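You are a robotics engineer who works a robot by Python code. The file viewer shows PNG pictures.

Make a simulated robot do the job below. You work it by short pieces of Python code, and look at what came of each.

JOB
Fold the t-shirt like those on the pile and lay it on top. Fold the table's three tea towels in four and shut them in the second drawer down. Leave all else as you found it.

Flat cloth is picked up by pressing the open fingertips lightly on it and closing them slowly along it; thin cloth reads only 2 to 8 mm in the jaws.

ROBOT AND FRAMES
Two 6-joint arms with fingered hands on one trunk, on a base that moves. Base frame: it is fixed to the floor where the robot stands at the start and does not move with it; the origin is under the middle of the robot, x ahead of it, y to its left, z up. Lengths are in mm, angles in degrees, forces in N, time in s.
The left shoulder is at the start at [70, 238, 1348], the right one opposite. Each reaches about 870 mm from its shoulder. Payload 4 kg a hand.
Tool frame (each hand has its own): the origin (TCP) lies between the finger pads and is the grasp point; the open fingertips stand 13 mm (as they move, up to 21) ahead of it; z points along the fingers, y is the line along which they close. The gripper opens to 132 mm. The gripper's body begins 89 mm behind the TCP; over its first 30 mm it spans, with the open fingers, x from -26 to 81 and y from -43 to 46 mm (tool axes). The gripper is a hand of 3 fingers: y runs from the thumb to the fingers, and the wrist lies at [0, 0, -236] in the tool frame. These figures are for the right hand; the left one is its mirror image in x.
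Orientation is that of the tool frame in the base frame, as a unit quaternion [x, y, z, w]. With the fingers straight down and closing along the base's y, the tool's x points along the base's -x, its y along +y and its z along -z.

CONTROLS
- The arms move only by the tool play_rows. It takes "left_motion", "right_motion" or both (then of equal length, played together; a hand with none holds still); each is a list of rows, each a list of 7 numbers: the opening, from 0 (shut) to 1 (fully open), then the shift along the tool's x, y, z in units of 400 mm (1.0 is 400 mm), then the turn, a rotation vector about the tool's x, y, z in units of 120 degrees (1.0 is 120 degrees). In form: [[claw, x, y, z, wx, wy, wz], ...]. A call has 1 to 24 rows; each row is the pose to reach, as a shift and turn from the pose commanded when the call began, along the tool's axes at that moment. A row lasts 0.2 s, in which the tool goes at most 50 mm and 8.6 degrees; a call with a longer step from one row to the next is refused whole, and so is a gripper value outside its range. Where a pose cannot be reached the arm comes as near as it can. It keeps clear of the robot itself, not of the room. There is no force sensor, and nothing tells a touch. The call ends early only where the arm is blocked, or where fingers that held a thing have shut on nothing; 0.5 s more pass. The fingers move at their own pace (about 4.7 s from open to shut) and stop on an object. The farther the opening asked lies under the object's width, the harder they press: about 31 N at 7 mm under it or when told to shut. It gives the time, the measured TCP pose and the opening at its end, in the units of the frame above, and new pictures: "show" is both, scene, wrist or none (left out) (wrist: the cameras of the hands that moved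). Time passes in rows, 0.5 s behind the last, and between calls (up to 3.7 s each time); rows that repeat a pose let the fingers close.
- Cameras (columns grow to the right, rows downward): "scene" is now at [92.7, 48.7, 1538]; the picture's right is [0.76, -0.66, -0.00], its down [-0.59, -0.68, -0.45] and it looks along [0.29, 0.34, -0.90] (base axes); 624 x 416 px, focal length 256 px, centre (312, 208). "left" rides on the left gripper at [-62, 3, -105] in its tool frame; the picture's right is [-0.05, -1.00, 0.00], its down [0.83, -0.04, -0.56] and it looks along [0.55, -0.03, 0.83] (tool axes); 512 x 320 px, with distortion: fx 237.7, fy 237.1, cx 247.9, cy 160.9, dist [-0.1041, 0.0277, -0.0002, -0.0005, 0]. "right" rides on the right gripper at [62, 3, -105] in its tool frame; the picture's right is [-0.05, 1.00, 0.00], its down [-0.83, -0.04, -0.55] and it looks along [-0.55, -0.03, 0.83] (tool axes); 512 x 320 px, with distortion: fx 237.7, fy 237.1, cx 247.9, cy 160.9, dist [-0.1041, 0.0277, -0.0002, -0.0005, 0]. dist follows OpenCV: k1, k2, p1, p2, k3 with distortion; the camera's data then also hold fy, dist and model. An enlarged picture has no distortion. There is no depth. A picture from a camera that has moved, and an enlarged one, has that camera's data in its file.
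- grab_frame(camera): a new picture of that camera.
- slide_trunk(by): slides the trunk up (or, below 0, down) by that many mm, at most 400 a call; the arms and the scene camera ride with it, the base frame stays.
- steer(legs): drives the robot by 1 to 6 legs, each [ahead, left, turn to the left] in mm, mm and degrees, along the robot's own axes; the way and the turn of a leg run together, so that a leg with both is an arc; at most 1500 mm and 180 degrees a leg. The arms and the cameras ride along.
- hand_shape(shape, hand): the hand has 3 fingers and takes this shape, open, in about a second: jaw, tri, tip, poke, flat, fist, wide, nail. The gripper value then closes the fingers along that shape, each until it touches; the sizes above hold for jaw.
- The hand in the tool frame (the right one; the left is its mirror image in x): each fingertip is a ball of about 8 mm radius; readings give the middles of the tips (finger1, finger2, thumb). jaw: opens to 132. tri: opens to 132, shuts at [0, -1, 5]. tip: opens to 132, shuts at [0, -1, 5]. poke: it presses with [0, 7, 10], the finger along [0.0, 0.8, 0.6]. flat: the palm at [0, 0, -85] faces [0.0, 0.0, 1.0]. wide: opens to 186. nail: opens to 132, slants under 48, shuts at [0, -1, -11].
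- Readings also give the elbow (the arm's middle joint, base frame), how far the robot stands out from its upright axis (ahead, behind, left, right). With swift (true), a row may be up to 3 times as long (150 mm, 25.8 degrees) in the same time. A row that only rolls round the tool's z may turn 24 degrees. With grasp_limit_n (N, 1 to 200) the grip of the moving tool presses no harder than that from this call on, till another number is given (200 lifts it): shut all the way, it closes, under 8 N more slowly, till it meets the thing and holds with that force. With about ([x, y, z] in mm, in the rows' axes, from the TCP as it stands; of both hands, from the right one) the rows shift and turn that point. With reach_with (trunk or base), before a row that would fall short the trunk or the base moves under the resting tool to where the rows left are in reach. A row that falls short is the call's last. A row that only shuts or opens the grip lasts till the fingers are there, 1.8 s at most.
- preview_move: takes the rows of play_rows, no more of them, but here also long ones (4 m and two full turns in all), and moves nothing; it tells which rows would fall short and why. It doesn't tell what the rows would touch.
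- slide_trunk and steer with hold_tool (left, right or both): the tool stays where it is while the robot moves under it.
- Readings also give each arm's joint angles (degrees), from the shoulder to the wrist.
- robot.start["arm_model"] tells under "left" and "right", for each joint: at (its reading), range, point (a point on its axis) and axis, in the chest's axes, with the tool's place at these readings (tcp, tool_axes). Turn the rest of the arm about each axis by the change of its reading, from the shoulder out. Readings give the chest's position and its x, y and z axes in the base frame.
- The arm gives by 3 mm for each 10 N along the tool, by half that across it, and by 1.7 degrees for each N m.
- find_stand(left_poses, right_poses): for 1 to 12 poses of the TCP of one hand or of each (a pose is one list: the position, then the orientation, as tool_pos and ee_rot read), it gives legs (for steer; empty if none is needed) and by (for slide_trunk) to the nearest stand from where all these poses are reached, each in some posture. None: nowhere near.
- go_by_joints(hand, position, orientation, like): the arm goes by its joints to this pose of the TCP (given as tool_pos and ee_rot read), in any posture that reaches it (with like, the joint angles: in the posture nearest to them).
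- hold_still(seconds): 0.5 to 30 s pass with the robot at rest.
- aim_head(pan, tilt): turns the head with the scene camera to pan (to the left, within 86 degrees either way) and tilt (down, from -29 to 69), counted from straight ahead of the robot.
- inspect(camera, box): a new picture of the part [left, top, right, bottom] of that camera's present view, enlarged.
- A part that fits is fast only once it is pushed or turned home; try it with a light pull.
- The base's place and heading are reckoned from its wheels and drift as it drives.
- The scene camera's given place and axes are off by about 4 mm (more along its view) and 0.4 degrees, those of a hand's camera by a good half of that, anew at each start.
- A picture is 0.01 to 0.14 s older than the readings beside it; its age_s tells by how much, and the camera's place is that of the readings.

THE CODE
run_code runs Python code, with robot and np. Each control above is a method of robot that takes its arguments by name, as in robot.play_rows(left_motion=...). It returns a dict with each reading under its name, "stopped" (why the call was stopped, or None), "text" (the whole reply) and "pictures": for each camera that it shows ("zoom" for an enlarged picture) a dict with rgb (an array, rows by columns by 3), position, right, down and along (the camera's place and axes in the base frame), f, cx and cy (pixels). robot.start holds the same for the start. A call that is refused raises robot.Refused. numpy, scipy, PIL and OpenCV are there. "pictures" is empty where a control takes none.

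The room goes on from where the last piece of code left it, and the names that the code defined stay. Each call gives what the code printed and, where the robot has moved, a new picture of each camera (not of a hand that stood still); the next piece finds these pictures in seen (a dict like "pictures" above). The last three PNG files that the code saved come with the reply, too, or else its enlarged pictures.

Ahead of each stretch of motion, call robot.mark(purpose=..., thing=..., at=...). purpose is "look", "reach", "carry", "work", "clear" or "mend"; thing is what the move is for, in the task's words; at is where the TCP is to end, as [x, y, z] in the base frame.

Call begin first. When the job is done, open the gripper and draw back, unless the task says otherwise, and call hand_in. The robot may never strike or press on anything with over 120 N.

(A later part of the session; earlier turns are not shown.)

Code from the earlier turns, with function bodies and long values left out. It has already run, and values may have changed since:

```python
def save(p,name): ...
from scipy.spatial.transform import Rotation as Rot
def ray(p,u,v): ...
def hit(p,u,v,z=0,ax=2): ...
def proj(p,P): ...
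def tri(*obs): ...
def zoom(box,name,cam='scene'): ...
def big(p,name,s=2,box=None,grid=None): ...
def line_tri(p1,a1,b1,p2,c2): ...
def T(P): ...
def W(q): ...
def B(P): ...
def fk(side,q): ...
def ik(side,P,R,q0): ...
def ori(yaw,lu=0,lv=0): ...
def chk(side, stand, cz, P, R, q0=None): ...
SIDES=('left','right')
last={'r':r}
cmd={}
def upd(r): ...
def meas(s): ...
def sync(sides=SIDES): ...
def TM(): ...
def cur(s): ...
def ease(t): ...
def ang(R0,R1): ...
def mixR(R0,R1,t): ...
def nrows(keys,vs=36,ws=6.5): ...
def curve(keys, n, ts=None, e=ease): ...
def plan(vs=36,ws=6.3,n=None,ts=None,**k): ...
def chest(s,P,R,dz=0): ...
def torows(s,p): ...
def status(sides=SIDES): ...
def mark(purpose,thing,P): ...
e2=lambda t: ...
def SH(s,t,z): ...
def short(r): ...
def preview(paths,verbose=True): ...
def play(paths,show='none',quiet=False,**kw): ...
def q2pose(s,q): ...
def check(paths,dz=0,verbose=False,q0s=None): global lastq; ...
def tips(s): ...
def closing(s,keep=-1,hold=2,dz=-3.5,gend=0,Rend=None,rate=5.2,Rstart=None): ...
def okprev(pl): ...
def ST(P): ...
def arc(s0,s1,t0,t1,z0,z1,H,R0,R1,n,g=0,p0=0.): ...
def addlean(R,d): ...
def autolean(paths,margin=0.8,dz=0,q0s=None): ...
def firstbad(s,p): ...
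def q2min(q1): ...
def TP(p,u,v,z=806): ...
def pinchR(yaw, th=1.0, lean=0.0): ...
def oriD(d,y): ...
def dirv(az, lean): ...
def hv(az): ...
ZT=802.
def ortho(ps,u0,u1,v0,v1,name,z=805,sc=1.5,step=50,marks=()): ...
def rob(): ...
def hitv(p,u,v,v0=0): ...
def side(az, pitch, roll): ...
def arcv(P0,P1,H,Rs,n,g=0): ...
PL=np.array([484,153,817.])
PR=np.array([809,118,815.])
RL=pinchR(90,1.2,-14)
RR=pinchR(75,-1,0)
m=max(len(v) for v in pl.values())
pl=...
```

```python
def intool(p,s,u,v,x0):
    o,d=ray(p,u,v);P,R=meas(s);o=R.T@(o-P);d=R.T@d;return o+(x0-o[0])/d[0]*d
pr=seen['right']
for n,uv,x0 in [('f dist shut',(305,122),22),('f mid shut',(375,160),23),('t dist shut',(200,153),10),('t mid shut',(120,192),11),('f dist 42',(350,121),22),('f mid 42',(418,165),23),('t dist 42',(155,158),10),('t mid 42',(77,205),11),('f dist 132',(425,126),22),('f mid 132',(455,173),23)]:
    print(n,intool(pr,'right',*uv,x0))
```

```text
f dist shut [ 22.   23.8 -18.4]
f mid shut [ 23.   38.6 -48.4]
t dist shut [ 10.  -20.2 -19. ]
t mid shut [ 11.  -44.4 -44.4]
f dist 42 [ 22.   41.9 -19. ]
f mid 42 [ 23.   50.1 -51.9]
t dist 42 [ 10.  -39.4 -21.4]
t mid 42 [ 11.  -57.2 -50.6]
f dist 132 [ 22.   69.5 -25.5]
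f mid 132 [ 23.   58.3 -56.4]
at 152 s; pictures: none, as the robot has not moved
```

```python
def handpts(s,g):
    m=1 if s=='right' else -1;h=g/2+8.5;d=np.interp(g,[0,42,132],[22,41,70]);k=np.interp(g,[0,42,132],[42,54,60])
    p=[(12,h,5,8),(-12,h,5,8),(0,-h,4,8),(15,d,-19,9),(-15,d,-19,9),(0,-d,-20,9),(15,k,-49,11),(-15,k,-49,11),(0,-k,-47,11),
       (0,20,-100,27),(0,-18,-100,27),(68*m,3,-108,16),(0,0,-170,42),(0,0,-236,58)]
    return np.array(p,float)
def clear(paths,vmin=0,verbose=True):
    res={}
    for s,p in paths.items():
        best=(1e9,)
        for i,(P,R,g) in enumerate(p):
            hp=handpts(s,g);X=P+hp[:,:3]@R.T
            dv=np.maximum(vmin-X[:,1],0);dz=np.where(X[:,2]>ZT-32,np.maximum(X[:,2]-ZT,0),ZT-32-X[:,2])
            d=np.where((dv==0)&(dz==0),X[:,2]-ZT,np.hypot(dv,dz))-hp[:,3];j=d.argmin()
            if d[j]<best[0]: best=(round(float(d[j]),1),i,int(j))
        res[s]=best
    if verbose: print('clear',res)
    return res
Q=np.array([845.,-8,0])
def rotQ(P,th,z=None):
    X=Q+Rot.from_euler('z',-th,degrees=True).apply(np.array(P)-Q)
    if z: X[2]=z
    return X
PL0=cur('left')[0].copy();PR0=cur('right')[0].copy()
def swing(t0,t1,n,RLe,RRe):
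    out={'left':[],'right':[]};RLs=cur('left')[1];RRs=cur('right')[1]
    for i in range(1,n+1):
        w=ease(i/n);th=t0+(t1-t0)*w
        out['left'].append((rotQ(PL0,th,824),mixR(RLs,RLe,w),0));out['right'].append((rotQ(PR0,th,825),mixR(RRs,RRe,w),0))
    return out
pl=autolean(swing(0,40,16,oriD(dirv(50,52),hv(100)),oriD(dirv(160,40),hv(50))),0.3)
print(pl['left'][-1][0],pl['right'][-1][0]);check(pl);clear(pl)
```

```text
left extra lean [0. 0. 0. 0. 0. 0. 0. 0. 0. 0. 0. 0. 0. 0. 1. 1.]
[667.  363.3 824. ] [949.8  99.8 825. ]
left n 16 err 16.0@15 body 0.2@15 step 22 3.2 min [ 15. -18.  11.  12. -89.  -5.] max [ 50.  -7.  83.  44. -18.   9.]
right n 16 err 0.0@11 body 22.5@0 step 8 2.6 min [  1.  13.  76.  24. -92.  18.] max [ 10.  39.  91.  80. -76.  25.]
clear {'left': (5.4, 15, 0), 'right': (2.3, 15, 1)}
at 152 s; pictures: none, as the robot has not moved
```

```python
def swing(t0,t1,n,RLe,RRe,zl=825,zr=830):
    out={'left':[],'right':[]};PLs,RLs,_=cur('left');PRs,RRs,_=cur('right')
    for i in range(1,n+1):
        w=ease(i/n);th=t0+(t1-t0)*w
        out['left'].append((rotQ(PL0,th,PLs[2]+(zl-PLs[2])*w),mixR(RLs,RLe,w),0));out['right'].append((rotQ(PR0,th,PRs[2]+(zr-PRs[2])*w),mixR(RRs,RRe,w),0))
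    return out
def chestAt(stand):
    # temporary chest pose for planning: stand=(u,v,heading from facing the table,z)
    u,v,h,z=stand;f=Rot.from_euler('z',h,degrees=True).apply([0,1,0]);l=np.array([-f[1],f[0],0])
    return {'chest position':W([u,v,z]),'chest axes':np.array([TM()@f,TM()@l,[0,0,1.]])}
class At:
    def __init__(s,stand): s.st=stand
    def __enter__(s): s.old=last['r'];last['r']={**s.old,**chestAt(s.st)}
    def __exit__(s,*a): last['r']=s.old
RLm=oriD(dirv(50,46),hv(90));RRm=oriD(dirv(165,50),hv(65))
pl=autolean(swing(0,32,14,RLm,RRm),0.3)
print(pl['left'][-1][0],pl['right'][-1][0]);ok=check(pl);clear(pl);q1s=dict(lastq)
with At((955,-345,0,1328)):
    check({s:[pl[s][-1]] for s in SIDES},q0s=q1s)
    check({'left':[(rotQ(PL0,90,825),oriD(dirv(55,50),hv(40)),0)],'right':[(rotQ(PR0,90,830),oriD(dirv(170,48),hv(35)),0)]},q0s=q1s)
```

```text
left extra lean [0. 0. 0. 0. 0. 0. 1. 2. 3. 3. 4. 4. 4. 4.]
[617.1 334.9 825. ] [933.8 113.4 830. ]
left n 14 err 0.0@3 body 0.3@12 step 20 3.2 min [ 15. -14.  37.  11. -88.  -1.] max [ 36.  -7.  83.  29. -37.   3.]
right n 14 err 0.0@12 body 22.8@0 step 7 3.4 min [  8.  13.  64.  25. -92.  -3.] max [ 10.  36.  90.  87. -80.  22.]
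clear {'left': (5.1, 0, 0), 'right': (6.4, 7, 1)}
left n 1 err 0.0@0 body 36.8@0 step 0 0.0 min [ 41.  21.  25.  71. -56. -35.] max [ 41.  21.  25.  71. -56. -35.]
right n 1 err 0.0@0 body -4.5@0 step 0 0.0 min [ -0. -14.  89.  35. -78.  16.] max [ -0. -14.  89.  35. -78.  16.]
left n 1 err 0.0@0 body -1.2@0 step 0 0.0 min [ 44. -18.  20.  23. -21. -69.] max [ 44. -18.  20.  23. -21. -69.]
right n 1 err 0.0@0 body 3.0@0 step 0 0.0 min [-21.  -6. 111.  42. -84.  39.] max [-21.  -6. 111.  42. -84.  39.]
at 152 s; pictures: none, as the robot has not moved
```

```python
def rotQ(P,th,z=None):
    X=Q+Rot.from_euler('z',-th,degrees=True).apply(np.array(P)-Q)+np.array([np.interp(th,[0,32,90],[0,25,-10]),0,0])
    if z: X[2]=z
    return X
RLm=oriD(dirv(45,52),hv(90));RRm=oriD(dirv(168,53),hv(68))
pl=autolean(swing(0,32,14,RLm,RRm,827,830),0.3)
ok=check(pl);clear(pl);q1s=dict(lastq)
with At((948,-340,0,1328)):
    ok&=check({s:[pl[s][-1]] for s in SIDES},q0s=q1s)
    check({'left':[(rotQ(PL0,90,827),oriD(dirv(52,52),hv(40)),0)],'right':[(rotQ(PR0,90,830),oriD(dirv(170,48),hv(35)),0)]},q0s=q1s)
if ok and okprev(pl):
    r=play(pl)
    z1=zoom([250,170,450,318],'z1.png');ortho(z1,480,1100,-80,420,'o.png',sc=1.5)
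```

```text
left extra lean [0. 0. 0. 0. 0. 0. 0. 1. 1. 2. 2. 2. 2. 2.]
left n 14 err 0.0@3 body 0.3@11 step 22 3.6 min [ 15. -15.  29.  12. -88.  -9.] max [ 39.  -7.  83.  40. -32.   3.]
right n 14 err 0.0@4 body 23.1@0 step 10 3.7 min [  9.  14.  51.  25. -92. -13.] max [ 15.  36.  90.  88. -82.  21.]
clear {'left': (5.1, 0, 0), 'right': (6.2, 7, 1)}
left n 1 err 0.0@0 body 34.3@0 step 0 0.0 min [ 37.  20.  30.  75. -57. -32.] max [ 37.  20.  30.  75. -57. -32.]
right n 1 err 0.0@0 body 2.4@0 step 0 0.0 min [  0.  -7.  88.  46. -79.  12.] max [  0.  -7.  88.  46. -79.  12.]
left n 1 err 0.0@0 body -1.3@0 step 0 0.0 min [ 40. -17.  27.  30. -25. -74.] max [ 40. -17.  27.  30. -25. -74.]
right n 1 err 0.0@0 body 2.2@0 step 0 0.0 min [-22.  -7. 112.  41. -84.  38.] max [-22.  -7. 112.  41. -84.  38.]
left at [641.8 334.4 825.6] off [-0.3 -0.5 -1.4] ang 0.2 gap 4.8 tips [[-11.2, 8.1, 3.8], [11.5, 9.0, 5.3], [-0.1, -7.5, 3.4]] q [38.5, -14.9, 0.0, 30.2, 39.6, -32.9, -8.0]
right at [957.9 113.1 828.3] off [-0.9 -0.2 -1.7] ang 0.3 gap 0.8 tips [[11.0, 5.9, 4.3], [-12.2, 6.4, 3.8], [0.1, -7.1, 2.8]] q [15.2, 35.8, 0.0, 51.3, 87.9, -88.1, -13.2]
t 156.0 chest z 1328.0
at 156 s; pictures: scene, right, left, z1.png, o.png
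```

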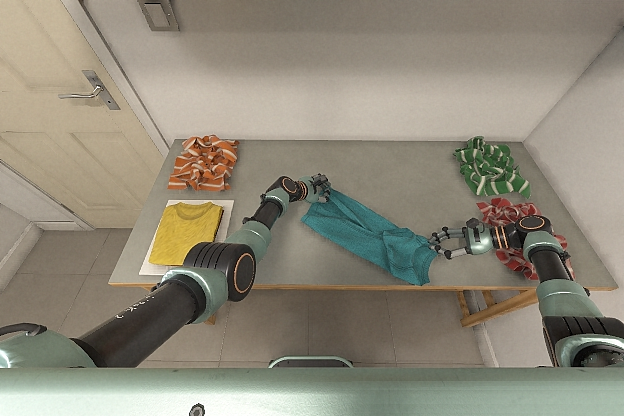

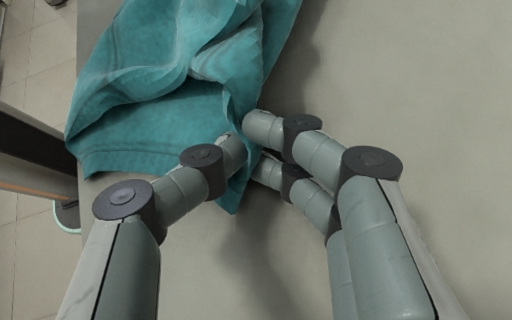

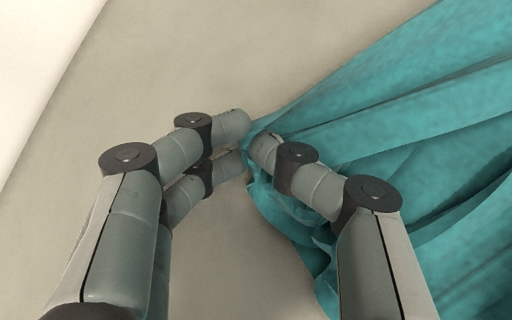

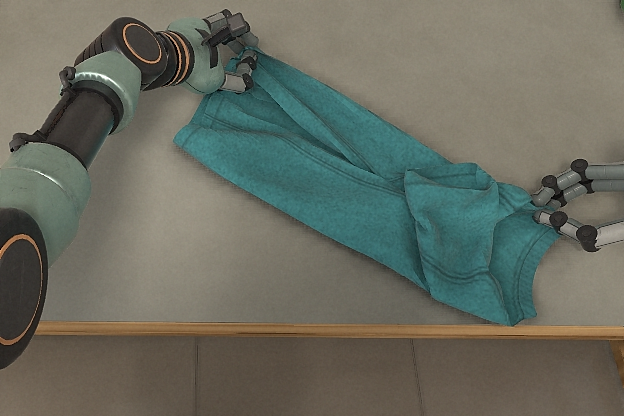

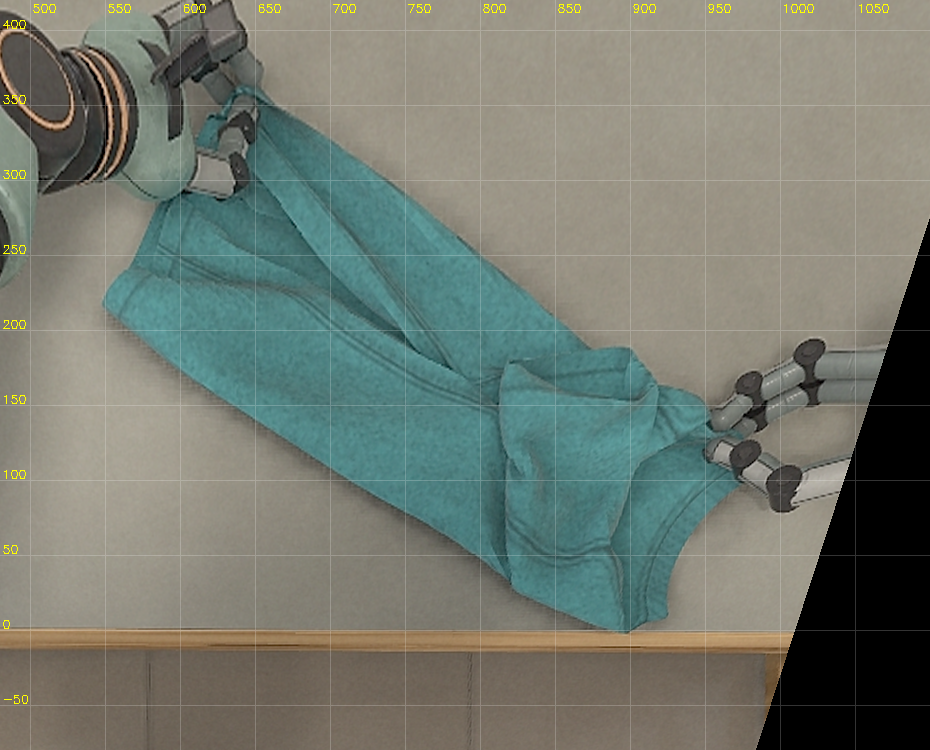

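```python
r=upd(robot.steer(legs=[[25,-365,0]],hold_tool='both'));print(r['stopped'],short(r));status();print(rob())
for s in SIDES:
    P,R=meas(s);cmd[s]=(P,R,0.)
pS=r['pictures']['scene'];ortho(pS,300,1540,-80,680,'o.png',z=802,sc=0.9,step=100)
```

```text
None []
left at [632.6 337.3 825.5] off [-9.4  2.4 -1.5] ang 0.3 gap 4.8 tips [[-11.2, 8.1, 3.8], [11.5, 9.0, 5.3], [-0.1, -7.5, 3.4]] q [35.0, 20.4, 0.0, 33.4, 75.3, -58.1, -30.9]
right at [948.8 114.8 828.6] off [-10.    1.4  -1.4] ang 0.2 gap 0.8 tips [[11.0, 5.9, 4.3], [-12.2, 6.4, 3.8], [0.1, -7.1, 2.8]] q [-1.1, -7.8, 0.0, 89.6, 44.8, -79.4, 12.2]
t 163.8 chest z 1328.0
(np.float64(942.1644123495144), np.float64(-335.55508980215654), np.float64(0.019851183920934545))
at 164 s; pictures: scene, right, left, o.png
```

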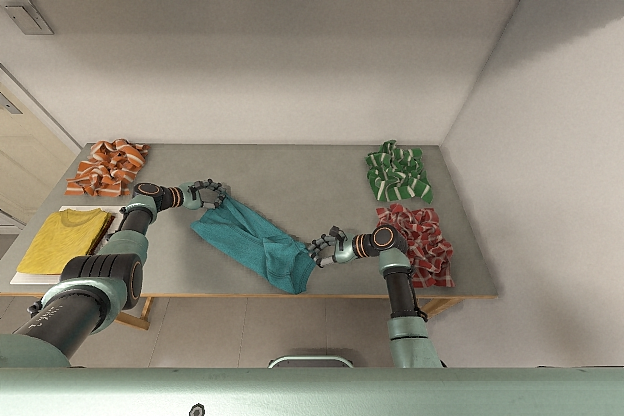

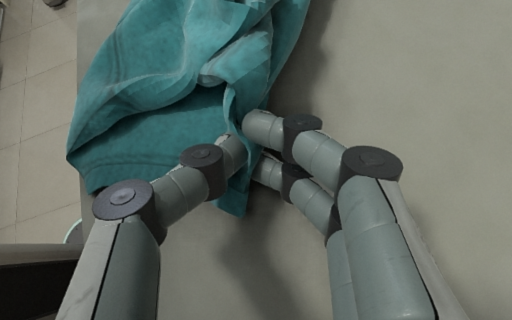

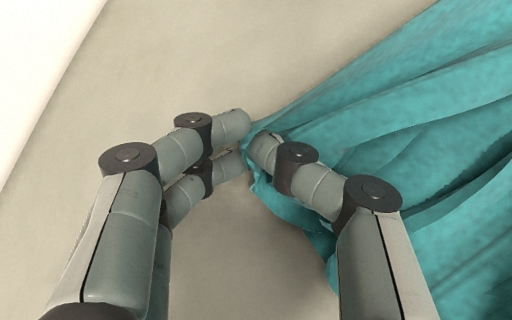

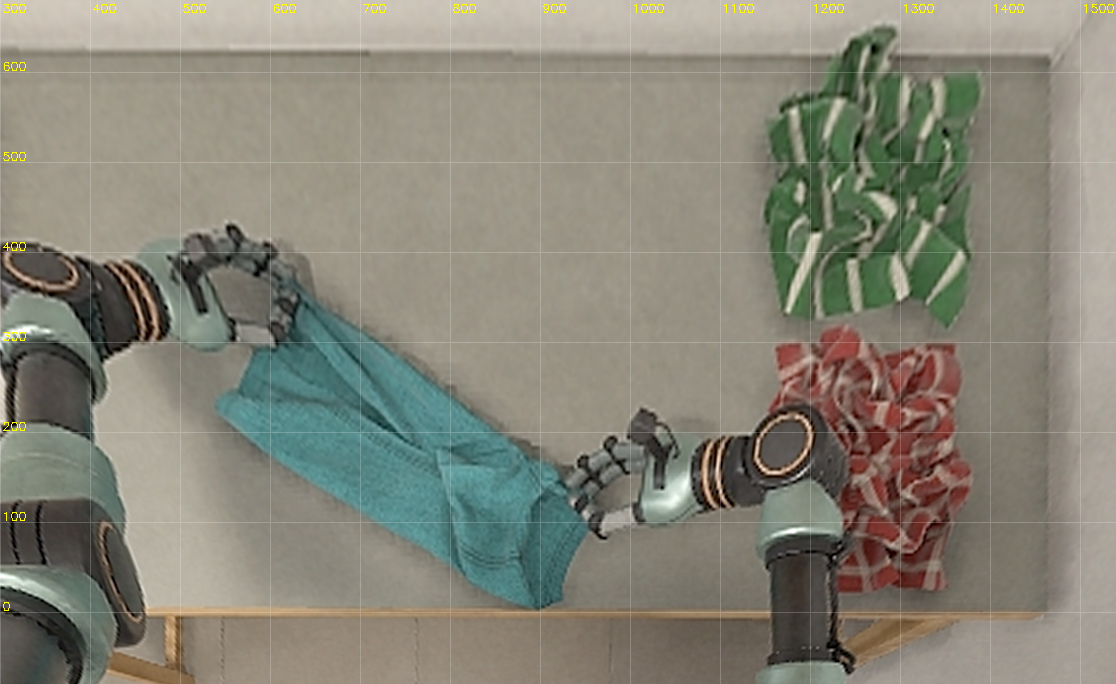

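```python
def rotQ(P,th,z=None):
    X=Q+Rot.from_euler('z',-th,degrees=True).apply(np.array(P)-Q)+np.array([np.interp(th,[0,32,90],[0,16,-10]),np.interp(th,[32,90],[2,-4]),0])
    if z: X[2]=z
    return X
pl=autolean(swing(32,90,22,oriD(dirv(50,54),hv(45)),oriD(dirv(165,48),hv(35)),828,826),0.3)
print(pl['left'][-1][0],pl['right'][-1][0]);clear(pl)
if check(pl) and okprev(pl):
    r=play(pl)
    z1=zoom([205,170,425,317],'z1.png');ortho(z1,700,1150,-80,450,'o.png',sc=1.6)
```

```text
left extra lean [0. 0. 0. 0. 0. 0. 0. 0. 0. 0. 0. 0. 0. 0. 0. 0. 0. 1. 2. 5. 7. 9.]
[1005.  363.  828.] [985. -23. 826.]
clear {'left': (2.2, 21, 8), 'right': (2.2, 17, 1)}
left n 22 err 0.0@4 body 0.3@21 step 22 3.7 min [ 36. -15.  20.  43. -57. -85.] max [ 46.  19.  32.  74. -27. -33.]
right n 22 err 0.0@14 body 1.8@0 step 9 1.5 min [-27.  -7.  90.  41. -80.  13.] max [ -1.  -4. 114.  46. -79.  35.]
left at [1006.3  362.1  828.5] off [ 1.3 -0.9  0.5] ang 0.3 gap 2.4 tips [[-11.5, 7.3, 3.5], [11.7, 8.0, 5.0], [0.0, -7.0, 2.6]] q [36.9, -14.9, 0.0, 28.7, 55.3, -27.7, -82.8]
right at [986.  -22.7 825.6] off [ 1.   0.3 -0.4] ang 0.3 gap 0.8 tips [[11.6, 7.0, 4.4], [-12.2, 6.4, 3.8], [0.1, -7.1, 2.8]] q [-27.0, -7.0, 0.0, 114.1, 41.4, -79.0, 35.0]
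t 168.6 chest z 1328.0
at 169 s; pictures: scene, right, left, z1.png, o.png
```

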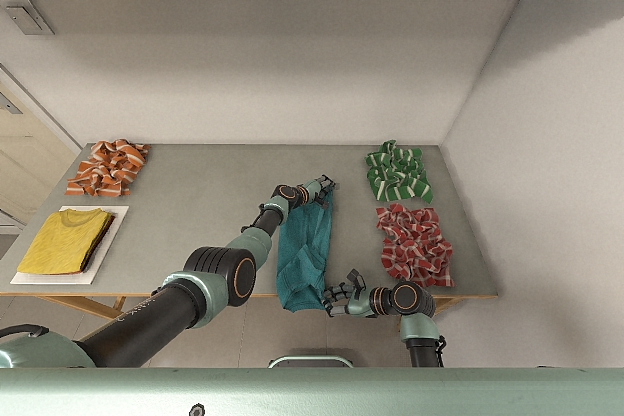

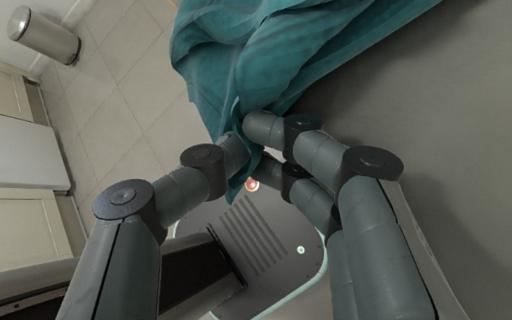

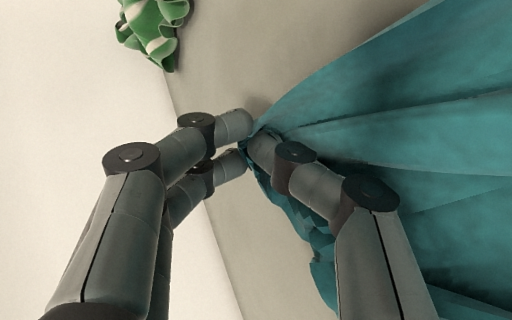

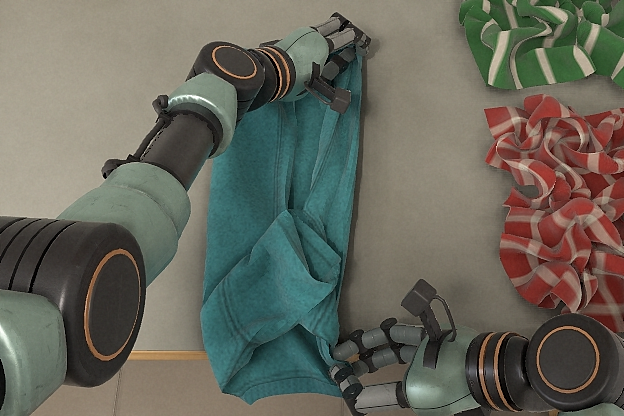

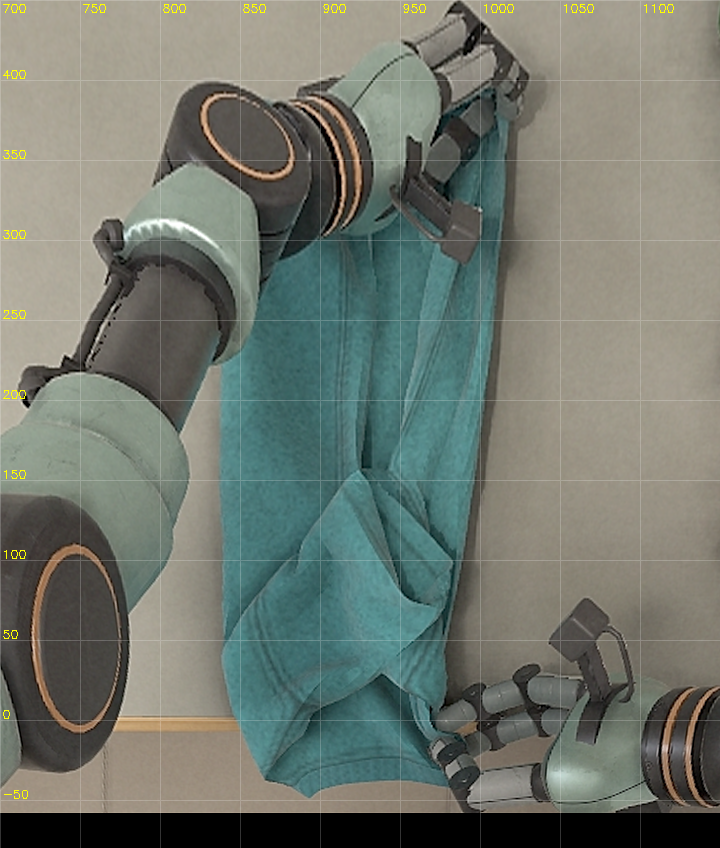

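```python
mark("clear","the t-shirt",[1060,-90,870])
PL,RL,_=cur('left');PR,RR,_=cur('right')
pl={'left':[(PL+[-1*i,0,1.2*i],RL,5.6*i) for i in range(1,6)],'right':[(PR+[2.5*i,0,-0.5*i],RR,5.6*i) for i in range(1,6)]}
RLw=oriD(dirv(70,45),hv(80));RRw=oriD(dirv(115,45),hv(100))
pl['left']+=curve([pl['left'][-1],(PL-35*RL[:,2]+[0,0,25],RL,34),(np.array([800,150,930.]),oriD(dirv(60,42),hv(65)),44),(np.array([770,-55,880.]),RLw,44)],18)
pl['right']+=curve([pl['right'][-1],(PR-35*RR[:,2]+[12,0,0],RR,34),(np.array([1050,-50,870.]),mixR(RR,RRw,.5),44),(np.array([1065,-60,870.]),RRw,44)],18)
pl=autolean(pl,0.3);clear(pl)
if check(pl) and okprev(pl):
    r=play(pl)
    z1=zoom([205,170,425,317],'z1.png');ortho(z1,700,1150,-80,450,'o.png',sc=1.6)
```

```text
left extra lean [ 0.  0.  1.  3.  8. 14. 19. 21. 22. 20. 16. 11.  6.  2.  0.  0.  0.  0.  0.  0.  0.  0.  0.]
right extra lean [ 0.  0.  0.  0.  0.  0.  0.  0.  0.  0.  0.  0.  1.  2.  5.  9. 12. 15. 17. 19. 20. 21. 21.]
clear {'left': (-4.8, 4, 8), 'right': (4.7, 4, 1)}
left n 23 err 0.0@19 body 0.1@8 step 40 7.1 min [ -57.  -15.   19.   17.  -76. -101.] max [ 41.  -1. 139.  80. -28. -17.]
right n 23 err 0.0@13 body 2.5@0 step 17 5.1 min [-54.  -7. 114.  33. -79. -29.] max [-27.   5. 133.  58. -38.  41.]
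left at [772.  -54.3 879.7] off [ 2.   0.7 -0.3] ang 0.1 gap 42.4 tips [[-12.3, 30.4, 5.3], [12.6, 30.1, 5.8], [-0.5, -30.9, 3.6]] q [-57.0, -4.6, 0.0, 137.5, 22.8, -40.7, -22.7]
right at [1066.4  -60.4  869.7] off [ 1.4 -0.4 -0.3] ang 0.4 gap 43.2 tips [[11.9, 29.9, 5.3], [-11.9, 30.2, 4.6], [-0.1, -31.9, 4.0]] q [-54.2, 3.9, 0.0, 127.9, 58.4, -37.4, -28.3]
t 174.5 chest z 1328.0
at 175 s; pictures: scene, right, left, z1.png, o.png
```

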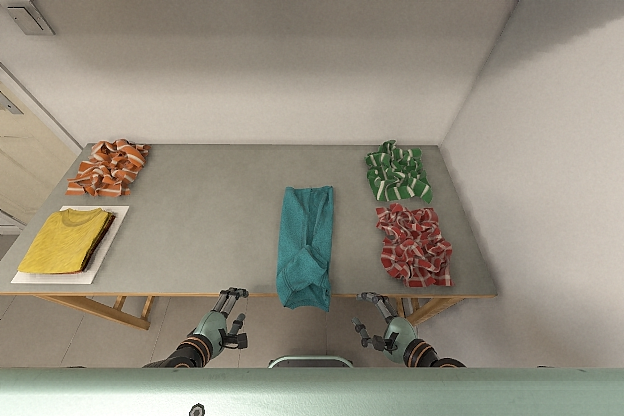

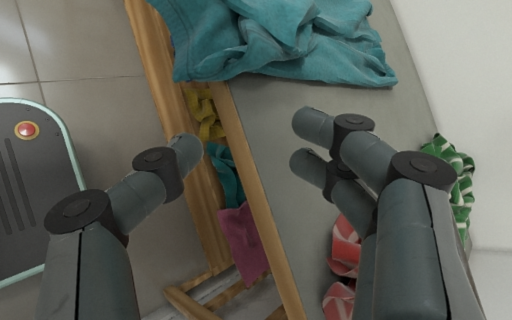

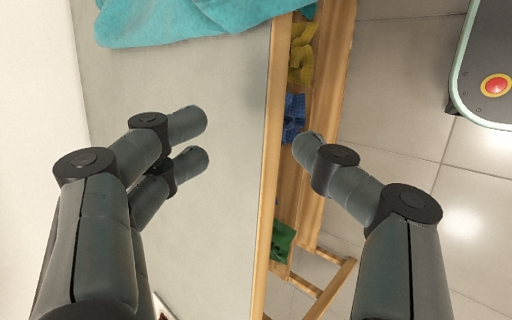

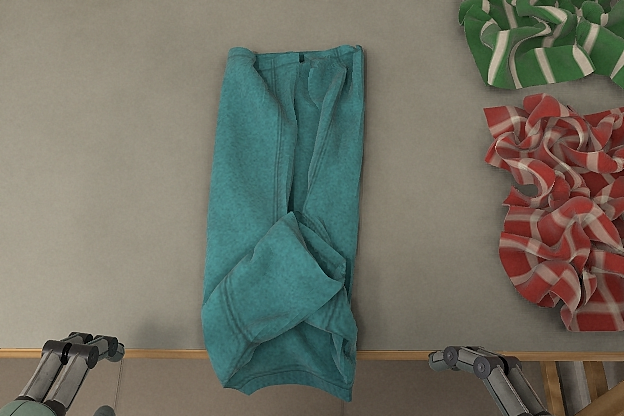

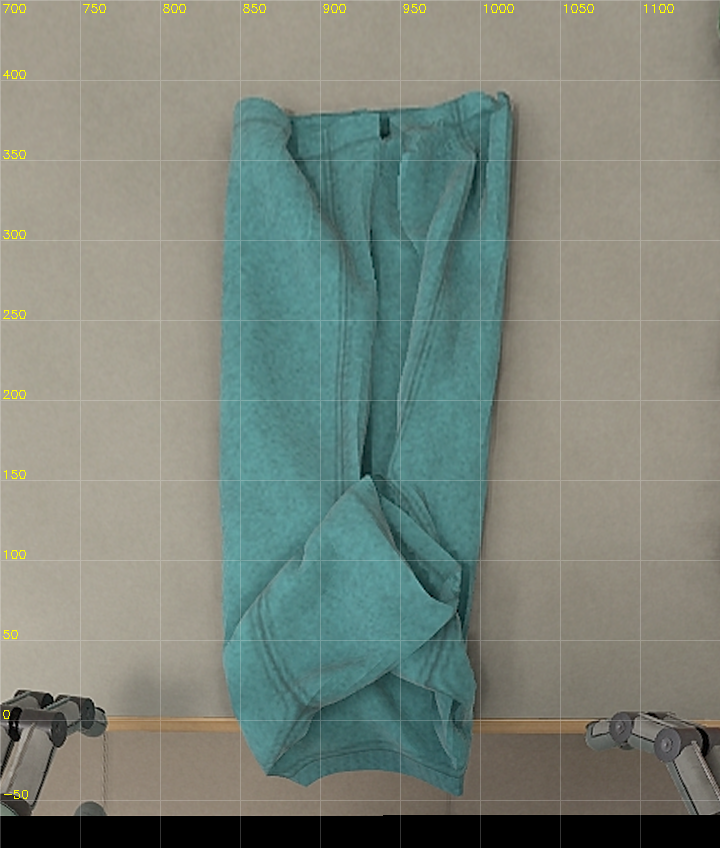

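```python
hR=seen['right'];hL=seen['left']
zq=zoom([268,268,340,316],'z1.png')
zr=zoom([140,0,320,110],'z3.png',cam='right');zl=zoom([180,0,340,70],'z2.png',cam='left')
```

```text
at 175 s; pictures: z1.png, z3.png, z2.png
```

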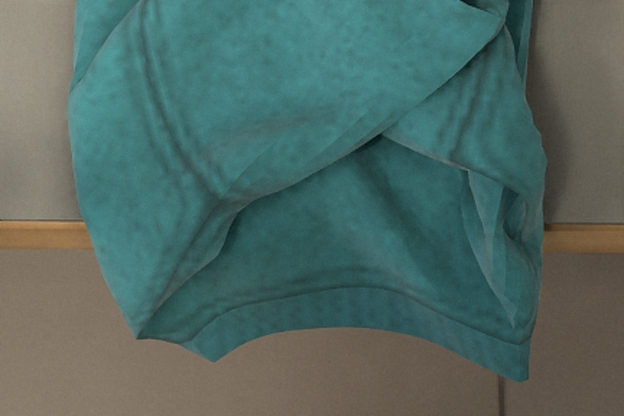

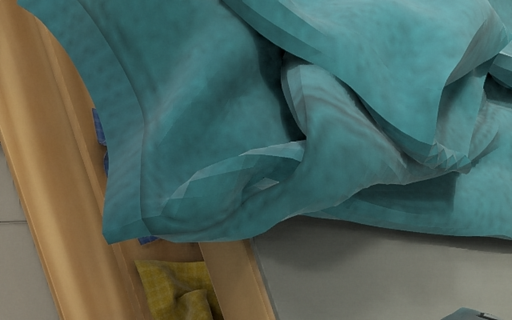

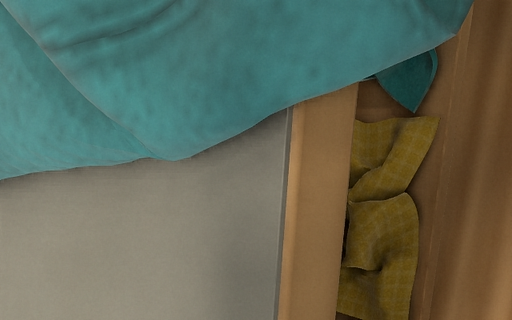

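```python
for n,o in dict(rtip=((zq,528,380),(zr,107,243)),rband=((zq,530,340),(zr,143,237)),rcorner=((zq,546,162),(zr,370,185)),pleat=((zq,470,175),(zr,303,143)),lcorner=((zq,137,338),(zl,457,35)),lside=((zq,70,95),(zl,172,160))).items():
    X,e=tri(*o);print(n,T(X),np.round(e[0],1))
print(T(line_tri(zq,(533,330),(544,200),zr,(240,238))),T(line_tri(zq,(125,320),(90,240),zl,(365,77))),T(line_tri(zq,(125,320),(90,240),zl,(290,106))))
print(hitv(zl,290,200),hitv(zl,345,200),T(hit(zq,600,223,802)),T(hit(zr,255,250,802)),T(hit(zl,283,200,802)))
```

```text
rtip [989.7 -45.3 787.8] 2.0
rband [990.2 -34.3 791.4] 2.3
rcorner [998.2  11.1 841.8] 3.8
pleat [973.5  12.3 821.7] 1.8
lcorner [866.9 -32.4 781.6] 3.5
lside [842.5  42.2 801.4] 3.3
[995.1  -6.1 799.4] [858.9 -20.7 796. ] [852.   -8.  808.1]
[833.3   0.  795.1] [836.3   0.  768.5] [1014.8    1.6  802. ] [1000.8   -3.8  802. ] [832.3  -3.  802. ]
at 175 s; pictures: none, as the robot has not moved
```

```python
MX=np.diag([-1,1,1.])
def sideL(az,pitch,roll): return MX@side(az,pitch,roll)@MX
def safe(pl,cmin=-0.5,**k):
    ok=check(pl,**k);c=clear(pl)
    return ok and min(v[0] for v in c.values())>=cmin and okprev(pl)
RRg=side(155,12,-106);RLg=sideL(155,12,-110)
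PRg=np.array([980,-27,796.]);PLg=np.array([874,-24,794.])
for P,R in ((PRg,RRg),(PLg,RLg)): print([P+R@np.array(t) for t in ([-12,29,5],[12,29,5],[0,-29,4])])
pl=plan(n=12,left=[(PLg-55*RLg[:,2]+[0,-6,0],RLg,42)],right=[(PRg-55*RRg[:,2]+[0,-6,0],RRg,42)])
full={'left':pl['left']+curve([pl['left'][-1],(PLg,RLg,42)],5),'right':pl['right']+curve([pl['right'][-1],(PRg,RRg,42)],5)}
print(safe(full))
```

```text
[array([971.2, -19. , 825.5]), array([962.7, -40.5, 819. ]), array([985.1, -20.6, 767.9])]
[array([891.8, -39.1, 815.6]), array([883.8, -17.9, 823.6]), array([868.2, -15.8, 766.5])]
left n 17 err 0.0@5 body 9.1@0 step 14 7.8 min [ -57.    0.   85.   28.  -63. -140.] max [-26.  15. 135. 108. -27. -25.]
right n 17 err 0.0@4 body 10.3@16 step 14 7.9 min [ -53.    1.   87.   62.  -63. -135.] max [-27.   9. 126. 102. -37. -35.]
clear {'left': (8.1, 16, 2), 'right': (12.6, 16, 2)}
True
at 175 s; pictures: scene
```

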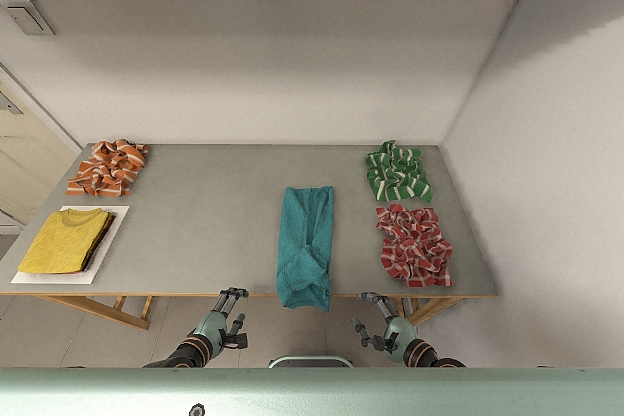

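```python
RRg=side(155,12,-110);RLg=sideL(155,12,-120)
PRg=np.array([981,-28,796.]);PLg=np.array([873,-25,794.])
pl=plan(n=13,left=[(PLg-50*RLg[:,2]+[0,-6,0],RLg,50)],right=[(PRg-50*RRg[:,2]+[0,-6,0],RRg,50)])
full={'left':pl['left']+curve([pl['left'][-1],(PLg,RLg,50)],5),'right':pl['right']+curve([pl['right'][-1],(PRg,RRg,50)],5)}
if safe(full):
    mark("reach","the t-shirt's shoulders",PRg)
    r=play(full)
    zl=zoom([150,60,350,230],'z2.png',cam='left');zr=zoom([150,60,350,230],'z3.png',cam='right');zq=zoom([258,268,350,329],'z1.png')
```

```text
left n 18 err 0.0@5 body 8.5@0 step 13 7.9 min [ -57.   -1.   85.   27.  -63. -150.] max [-26.  15. 136. 108. -27. -26.]
right n 18 err 0.0@5 body 10.4@17 step 13 7.6 min [ -53.    1.   87.   62.  -63. -139.] max [-27.   9. 126. 102. -37. -35.]
clear {'left': (3.9, 17, 2), 'right': (11.6, 17, 2)}
left at [875.1 -24.2 793.6] off [ 2.1  0.8 -0.4] ang 0.3 gap 48.8 tips [[-12.9, 33.3, 5.3], [11.4, 33.1, 5.7], [0.1, -33.8, 4.5]] q [-26.3, 6.2, 0.0, 85.5, 98.6, -62.9, -148.8]
right at [983.1 -27.7 796.3] off [2.1 0.3 0.3] ang 0.4 gap 48.8 tips [[12.2, 33.7, 4.9], [-12.2, 33.4, 5.6], [-0.4, -32.2, 3.9]] q [-27.1, 1.6, 0.0, 86.9, 93.8, -62.5, -137.9]
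t 179.2 chest z 1328.0
at 179 s; pictures: scene, right, left, z2.png, z3.png, z1.png
```

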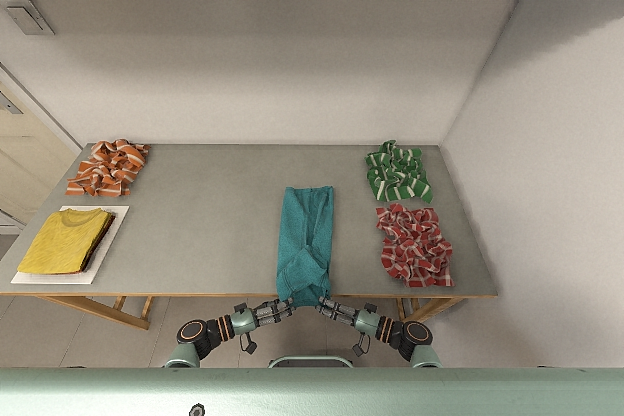

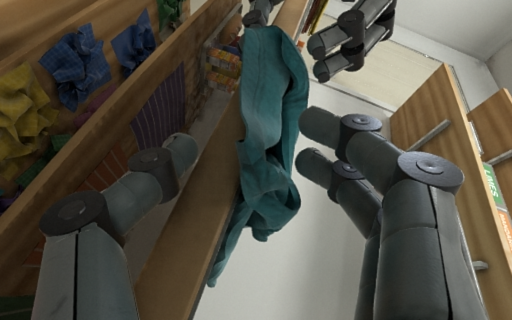

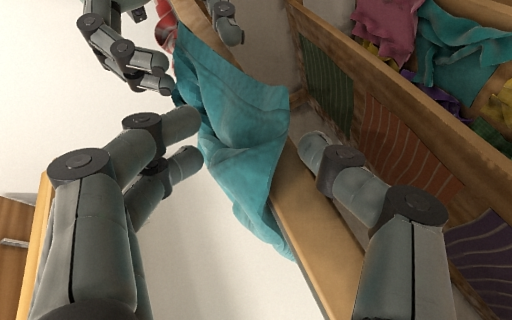

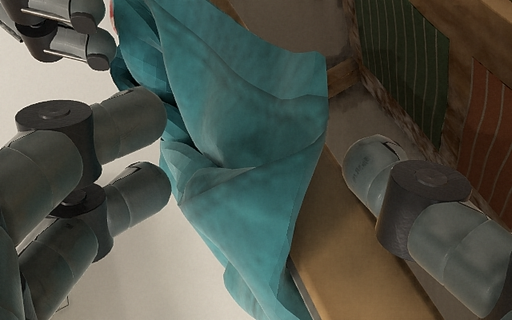

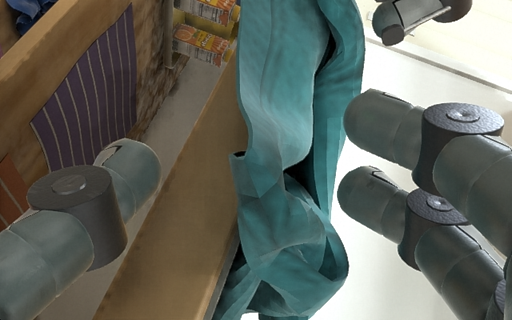

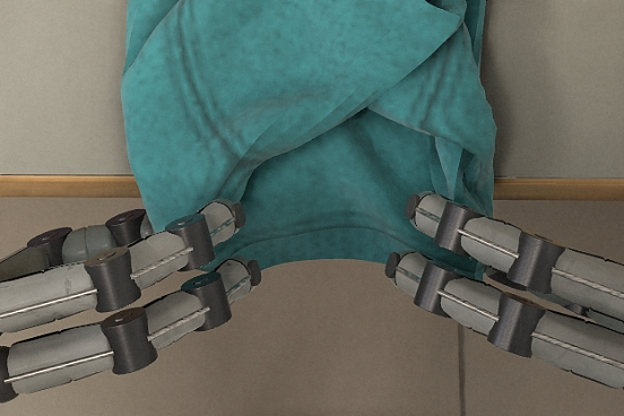

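```python
pl={'left':[(PLg+[min(i,4)*0.5,0,0],RLg,max(0,50-5.6*i)) for i in range(1,12)],'right':[(PRg-[min(i,4)*1.2,0,0],RRg,max(0,50-5.6*i)) for i in range(1,12)]}
if okprev(pl):
    r=play(pl,grasp_limit_n=10)
    zl=zoom([150,60,350,230],'z2.png',cam='left');zr=zoom([150,60,350,230],'z3.png',cam='right')
```

```text
left at [876.8 -24.9 793.6] off [ 1.8  0.1 -0.4] ang 0.3 gap 7.2 tips [[-12.6, 9.3, 4.4], [12.3, 10.4, 4.0], [-1.0, -8.4, 1.7]] q [-26.3, 6.0, 0.0, 85.5, 98.4, -62.9, -148.8]
right at [978.4 -28.  795.9] off [ 2.2  0.  -0.1] ang 0.4 gap 6.4 tips [[12.4, 6.5, 2.8], [-12.2, 9.5, 4.4], [-0.5, -5.5, 1.4]] q [-27.1, 0.9, 0.0, 86.8, 93.2, -62.4, -138.1]
t 182.7 chest z 1328.0
at 184 s; pictures: scene, right, left, z2.png, z3.png
```

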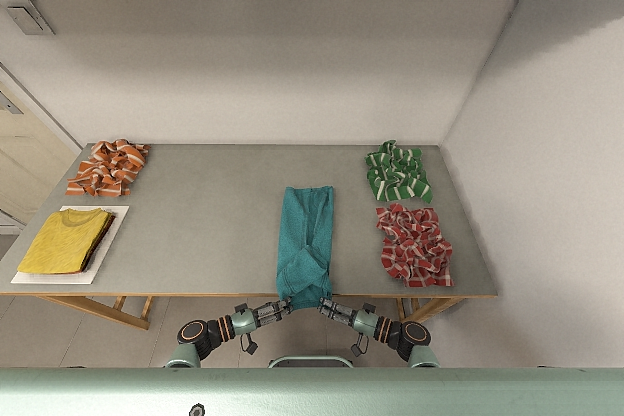

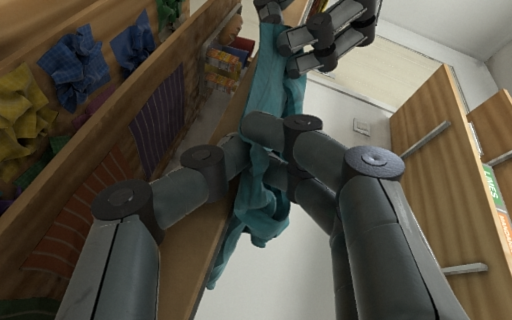

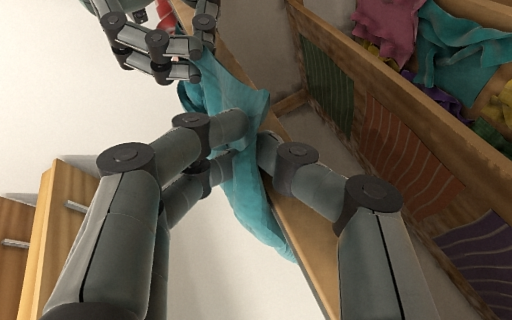

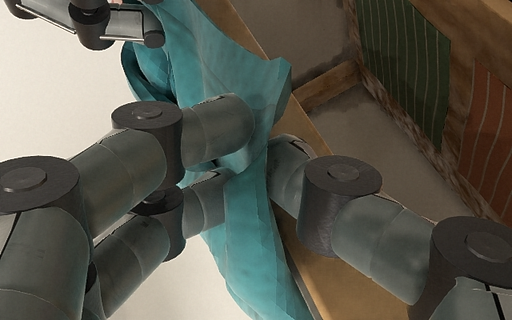

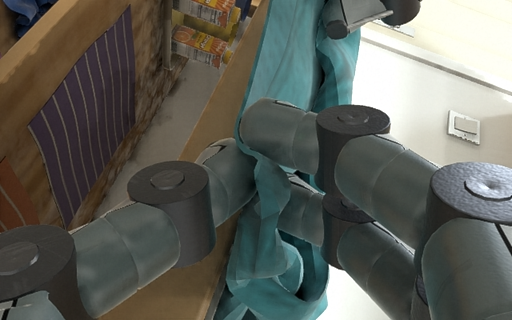

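```python
mark("work","the t-shirt (fold in half)",[985,160,840])
pl=autolean(plan(n=13,ts=[0,.5,1],left=[(np.array([872,-100,835.]),sideL(160,14,-85),0),(np.array([870,-150,925.]),sideL(165,16,-50),0)],right=[(np.array([982,-102,835.]),side(160,14,-80),0),(np.array([985,-152,925.]),side(165,16,-50),0)]),0.3)
if safe(pl):
    r=play(pl)
    z1=zoom([225,205,405,365],'z1.png');ortho(z1,700,1150,-80,300,'o.png',sc=1.6)
```

```text
left n 13 err 0.0@12 body 15.8@0 step 18 6.6 min [ -54.    7.   87.   95.  -64. -145.] max [-27.  20. 125.  98. -60. -64.]
right n 13 err 0.0@3 body 9.9@0 step 18 5.6 min [ -53.    1.   88.   85.  -67. -135.] max [-28.   8. 126.  92. -63. -63.]
clear {'left': (16.3, 0, 0), 'right': (17.5, 0, 1)}
left at [ 871.1 -150.1  923.9] off [ 1.1 -0.1 -1.1] ang 0.4 gap 2.8 tips [[-11.7, 9.4, 5.1], [12.2, 8.8, 5.0], [-0.5, -6.7, 2.5]] q [-53.7, 19.2, 0.0, 124.8, 94.6, -60.0, -64.6]
right at [ 987.1 -151.9  924.5] off [ 2.1  0.1 -0.5] ang 0.1 gap 2.0 tips [[11.9, 5.5, 3.8], [-12.5, 7.8, 4.9], [0.1, -4.3, 1.8]] q [-53.1, 9.0, 0.0, 125.6, 85.5, -66.3, -62.6]
t 189.2 chest z 1328.0
at 189 s; pictures: scene, right, left, z1.png, o.png
```

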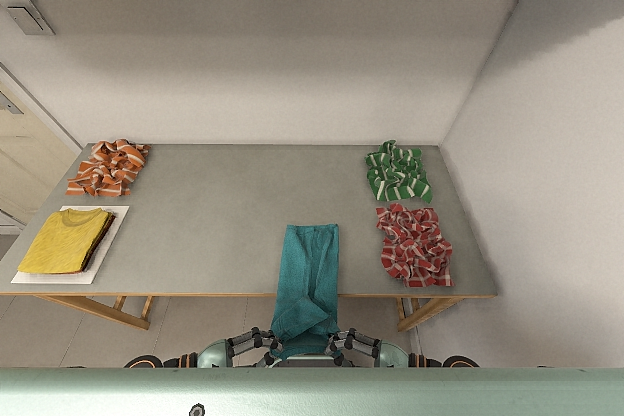

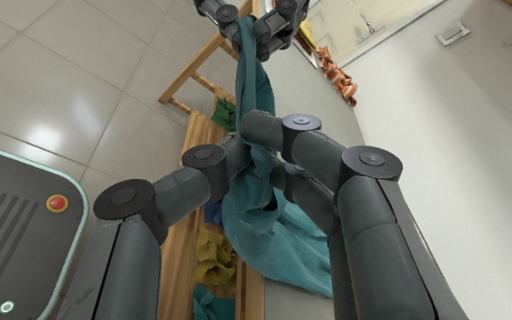

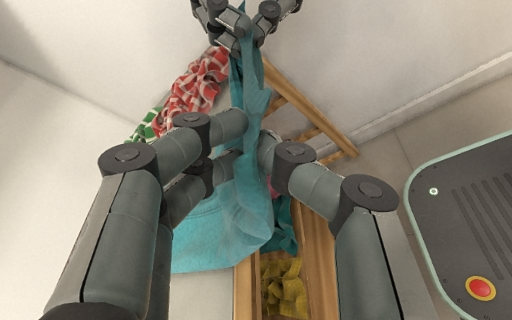

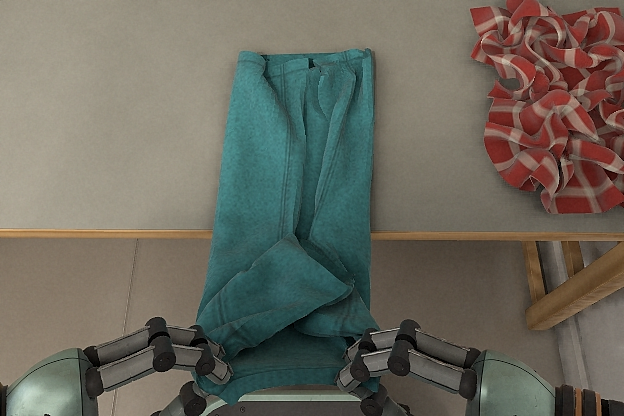

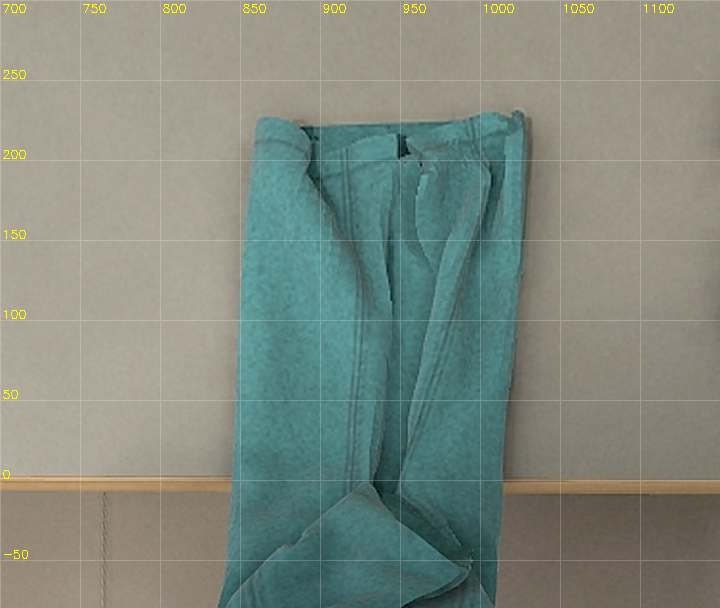

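```python
pl=autolean(plan(n=14,ts=[0,.3,.65,1],left=[(np.array([870,-182,945.]),sideL(165,18,-45),0),(np.array([872,-110,1000.]),sideL(170,20,-25),0),(np.array([876,-15,1012.]),sideL(175,22,-5),0)],right=[(np.array([985,-184,945.]),side(165,18,-45),0),(np.array([987,-112,1000.]),side(170,20,-25),0),(np.array([991,-17,1012.]),side(175,22,-5),0)]),0.3)
if safe(pl):
    r=play(pl)
    z1=zoom([225,205,405,325],'z1.png')
```

```text
left n 14 err 0.0@6 body 28.9@13 step 29 4.8 min [-62.  20. 126.  83. -81. -64.] max [-19.  32. 139.  96. -54.  18.]
right n 14 err 0.0@7 body 17.0@0 step 29 4.8 min [-61.   8. 127.  76. -87. -63.] max [-19.  14. 140.  85. -65.  18.]
clear {'left': (180.8, 0, 0), 'right': (182.4, 0, 1)}
left at [ 877.5  -15.  1010.9] off [ 1.5 -0.  -1.1] ang 0.2 gap 2.4 tips [[-11.7, 9.4, 5.1], [12.2, 8.8, 5.0], [-0.5, -6.7, 2.5]] q [-19.7, 19.0, 0.0, 129.0, 82.4, -81.3, 17.6]
right at [ 993.   -16.5 1011.4] off [ 2.   0.5 -0.6] ang 0.3 gap 2.0 tips [[11.9, 5.5, 3.8], [-12.5, 7.8, 4.9], [0.1, -4.3, 1.8]] q [-19.6, 12.1, 0.0, 129.7, 77.1, -85.6, 17.9]
t 193.2 chest z 1328.0
at 194 s; pictures: scene, right, left, z1.png
```

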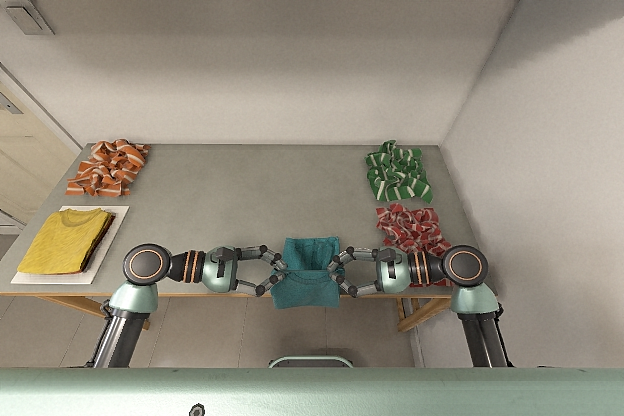

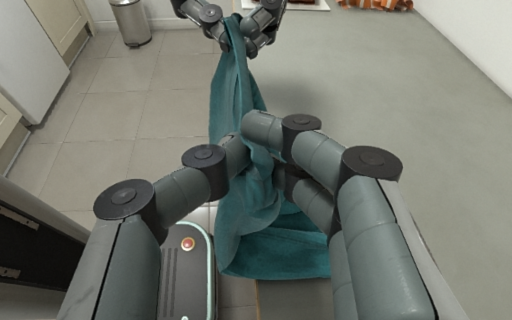

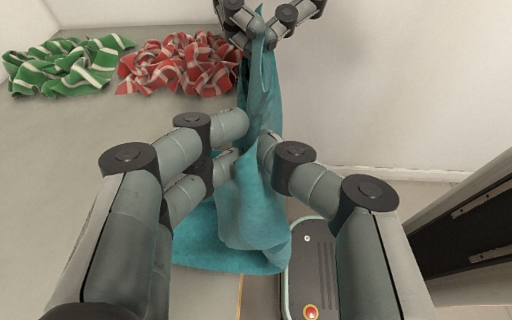

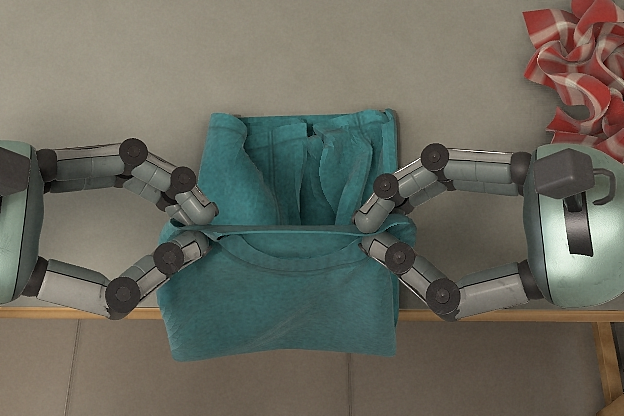

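```python
hm=TP(z1,285,116,808);print(hm,TP(z1,212,113,815),TP(z1,395,110,815),TP(z1,280,350,815))
uc=(TP(z1,212,113,815)[0]+TP(z1,395,110,815)[0])/2;vg=hm[1]-20;print(uc,vg)
uc=uc+2
pl=autolean(plan(n=14,ts=[0,.5,1],left=[(np.array([uc-60,85,945.]),sideL(178,26,10),0),(np.array([uc-58,vg,850.]),sideL(182,28,32),0)],right=[(np.array([uc+55,83,945.]),side(178,26,10),0),(np.array([uc+57,vg-2,850.]),side(182,28,32),0)]),0.3)
if safe(pl):
    r=play(pl)
    z1=zoom([235,215,395,322],'z1.png');ortho(z1,780,1100,-80,240,'o.png',sc=2,z=820)
```

```text
[928.4 173.7 808. ] [862.3 172.9 815. ] [1028.4  176.2  815. ] [927.  -33.8 815. ]
945.3630100847088 153.66062312793207
left n 14 err 0.0@6 body 12.6@13 step 20 3.7 min [-18.   3.  67.  65. -92.  19.] max [ 16.  18. 127.  82. -83.  25.]
right n 14 err 0.0@6 body 13.1@13 step 20 3.7 min [-17.   4.  68.  65. -92.  19.] max [ 16.  11. 128.  76. -87.  25.]
clear {'left': (24.7, 13, 0), 'right': (24.7, 13, 1)}
left at [891.7 153.8 849.2] off [ 2.3  0.1 -0.8] ang 0.2 gap 2.4 tips [[-11.7, 9.4, 5.1], [11.9, 8.1, 4.6], [-0.5, -6.7, 2.5]] q [15.4, 2.9, 0.0, 67.9, 64.7, -89.5, 24.5]
right at [1006.4  151.6  849.7] off [ 2.  -0.  -0.3] ang 0.2 gap 2.0 tips [[12.3, 5.7, 3.4], [-12.5, 7.8, 4.9], [0.1, -4.3, 1.8]] q [14.9, 4.0, 0.0, 68.7, 65.6, -89.9, 24.7]
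t 197.1 chest z 1328.0
at 197 s; pictures: scene, right, left, z1.png, o.png
```

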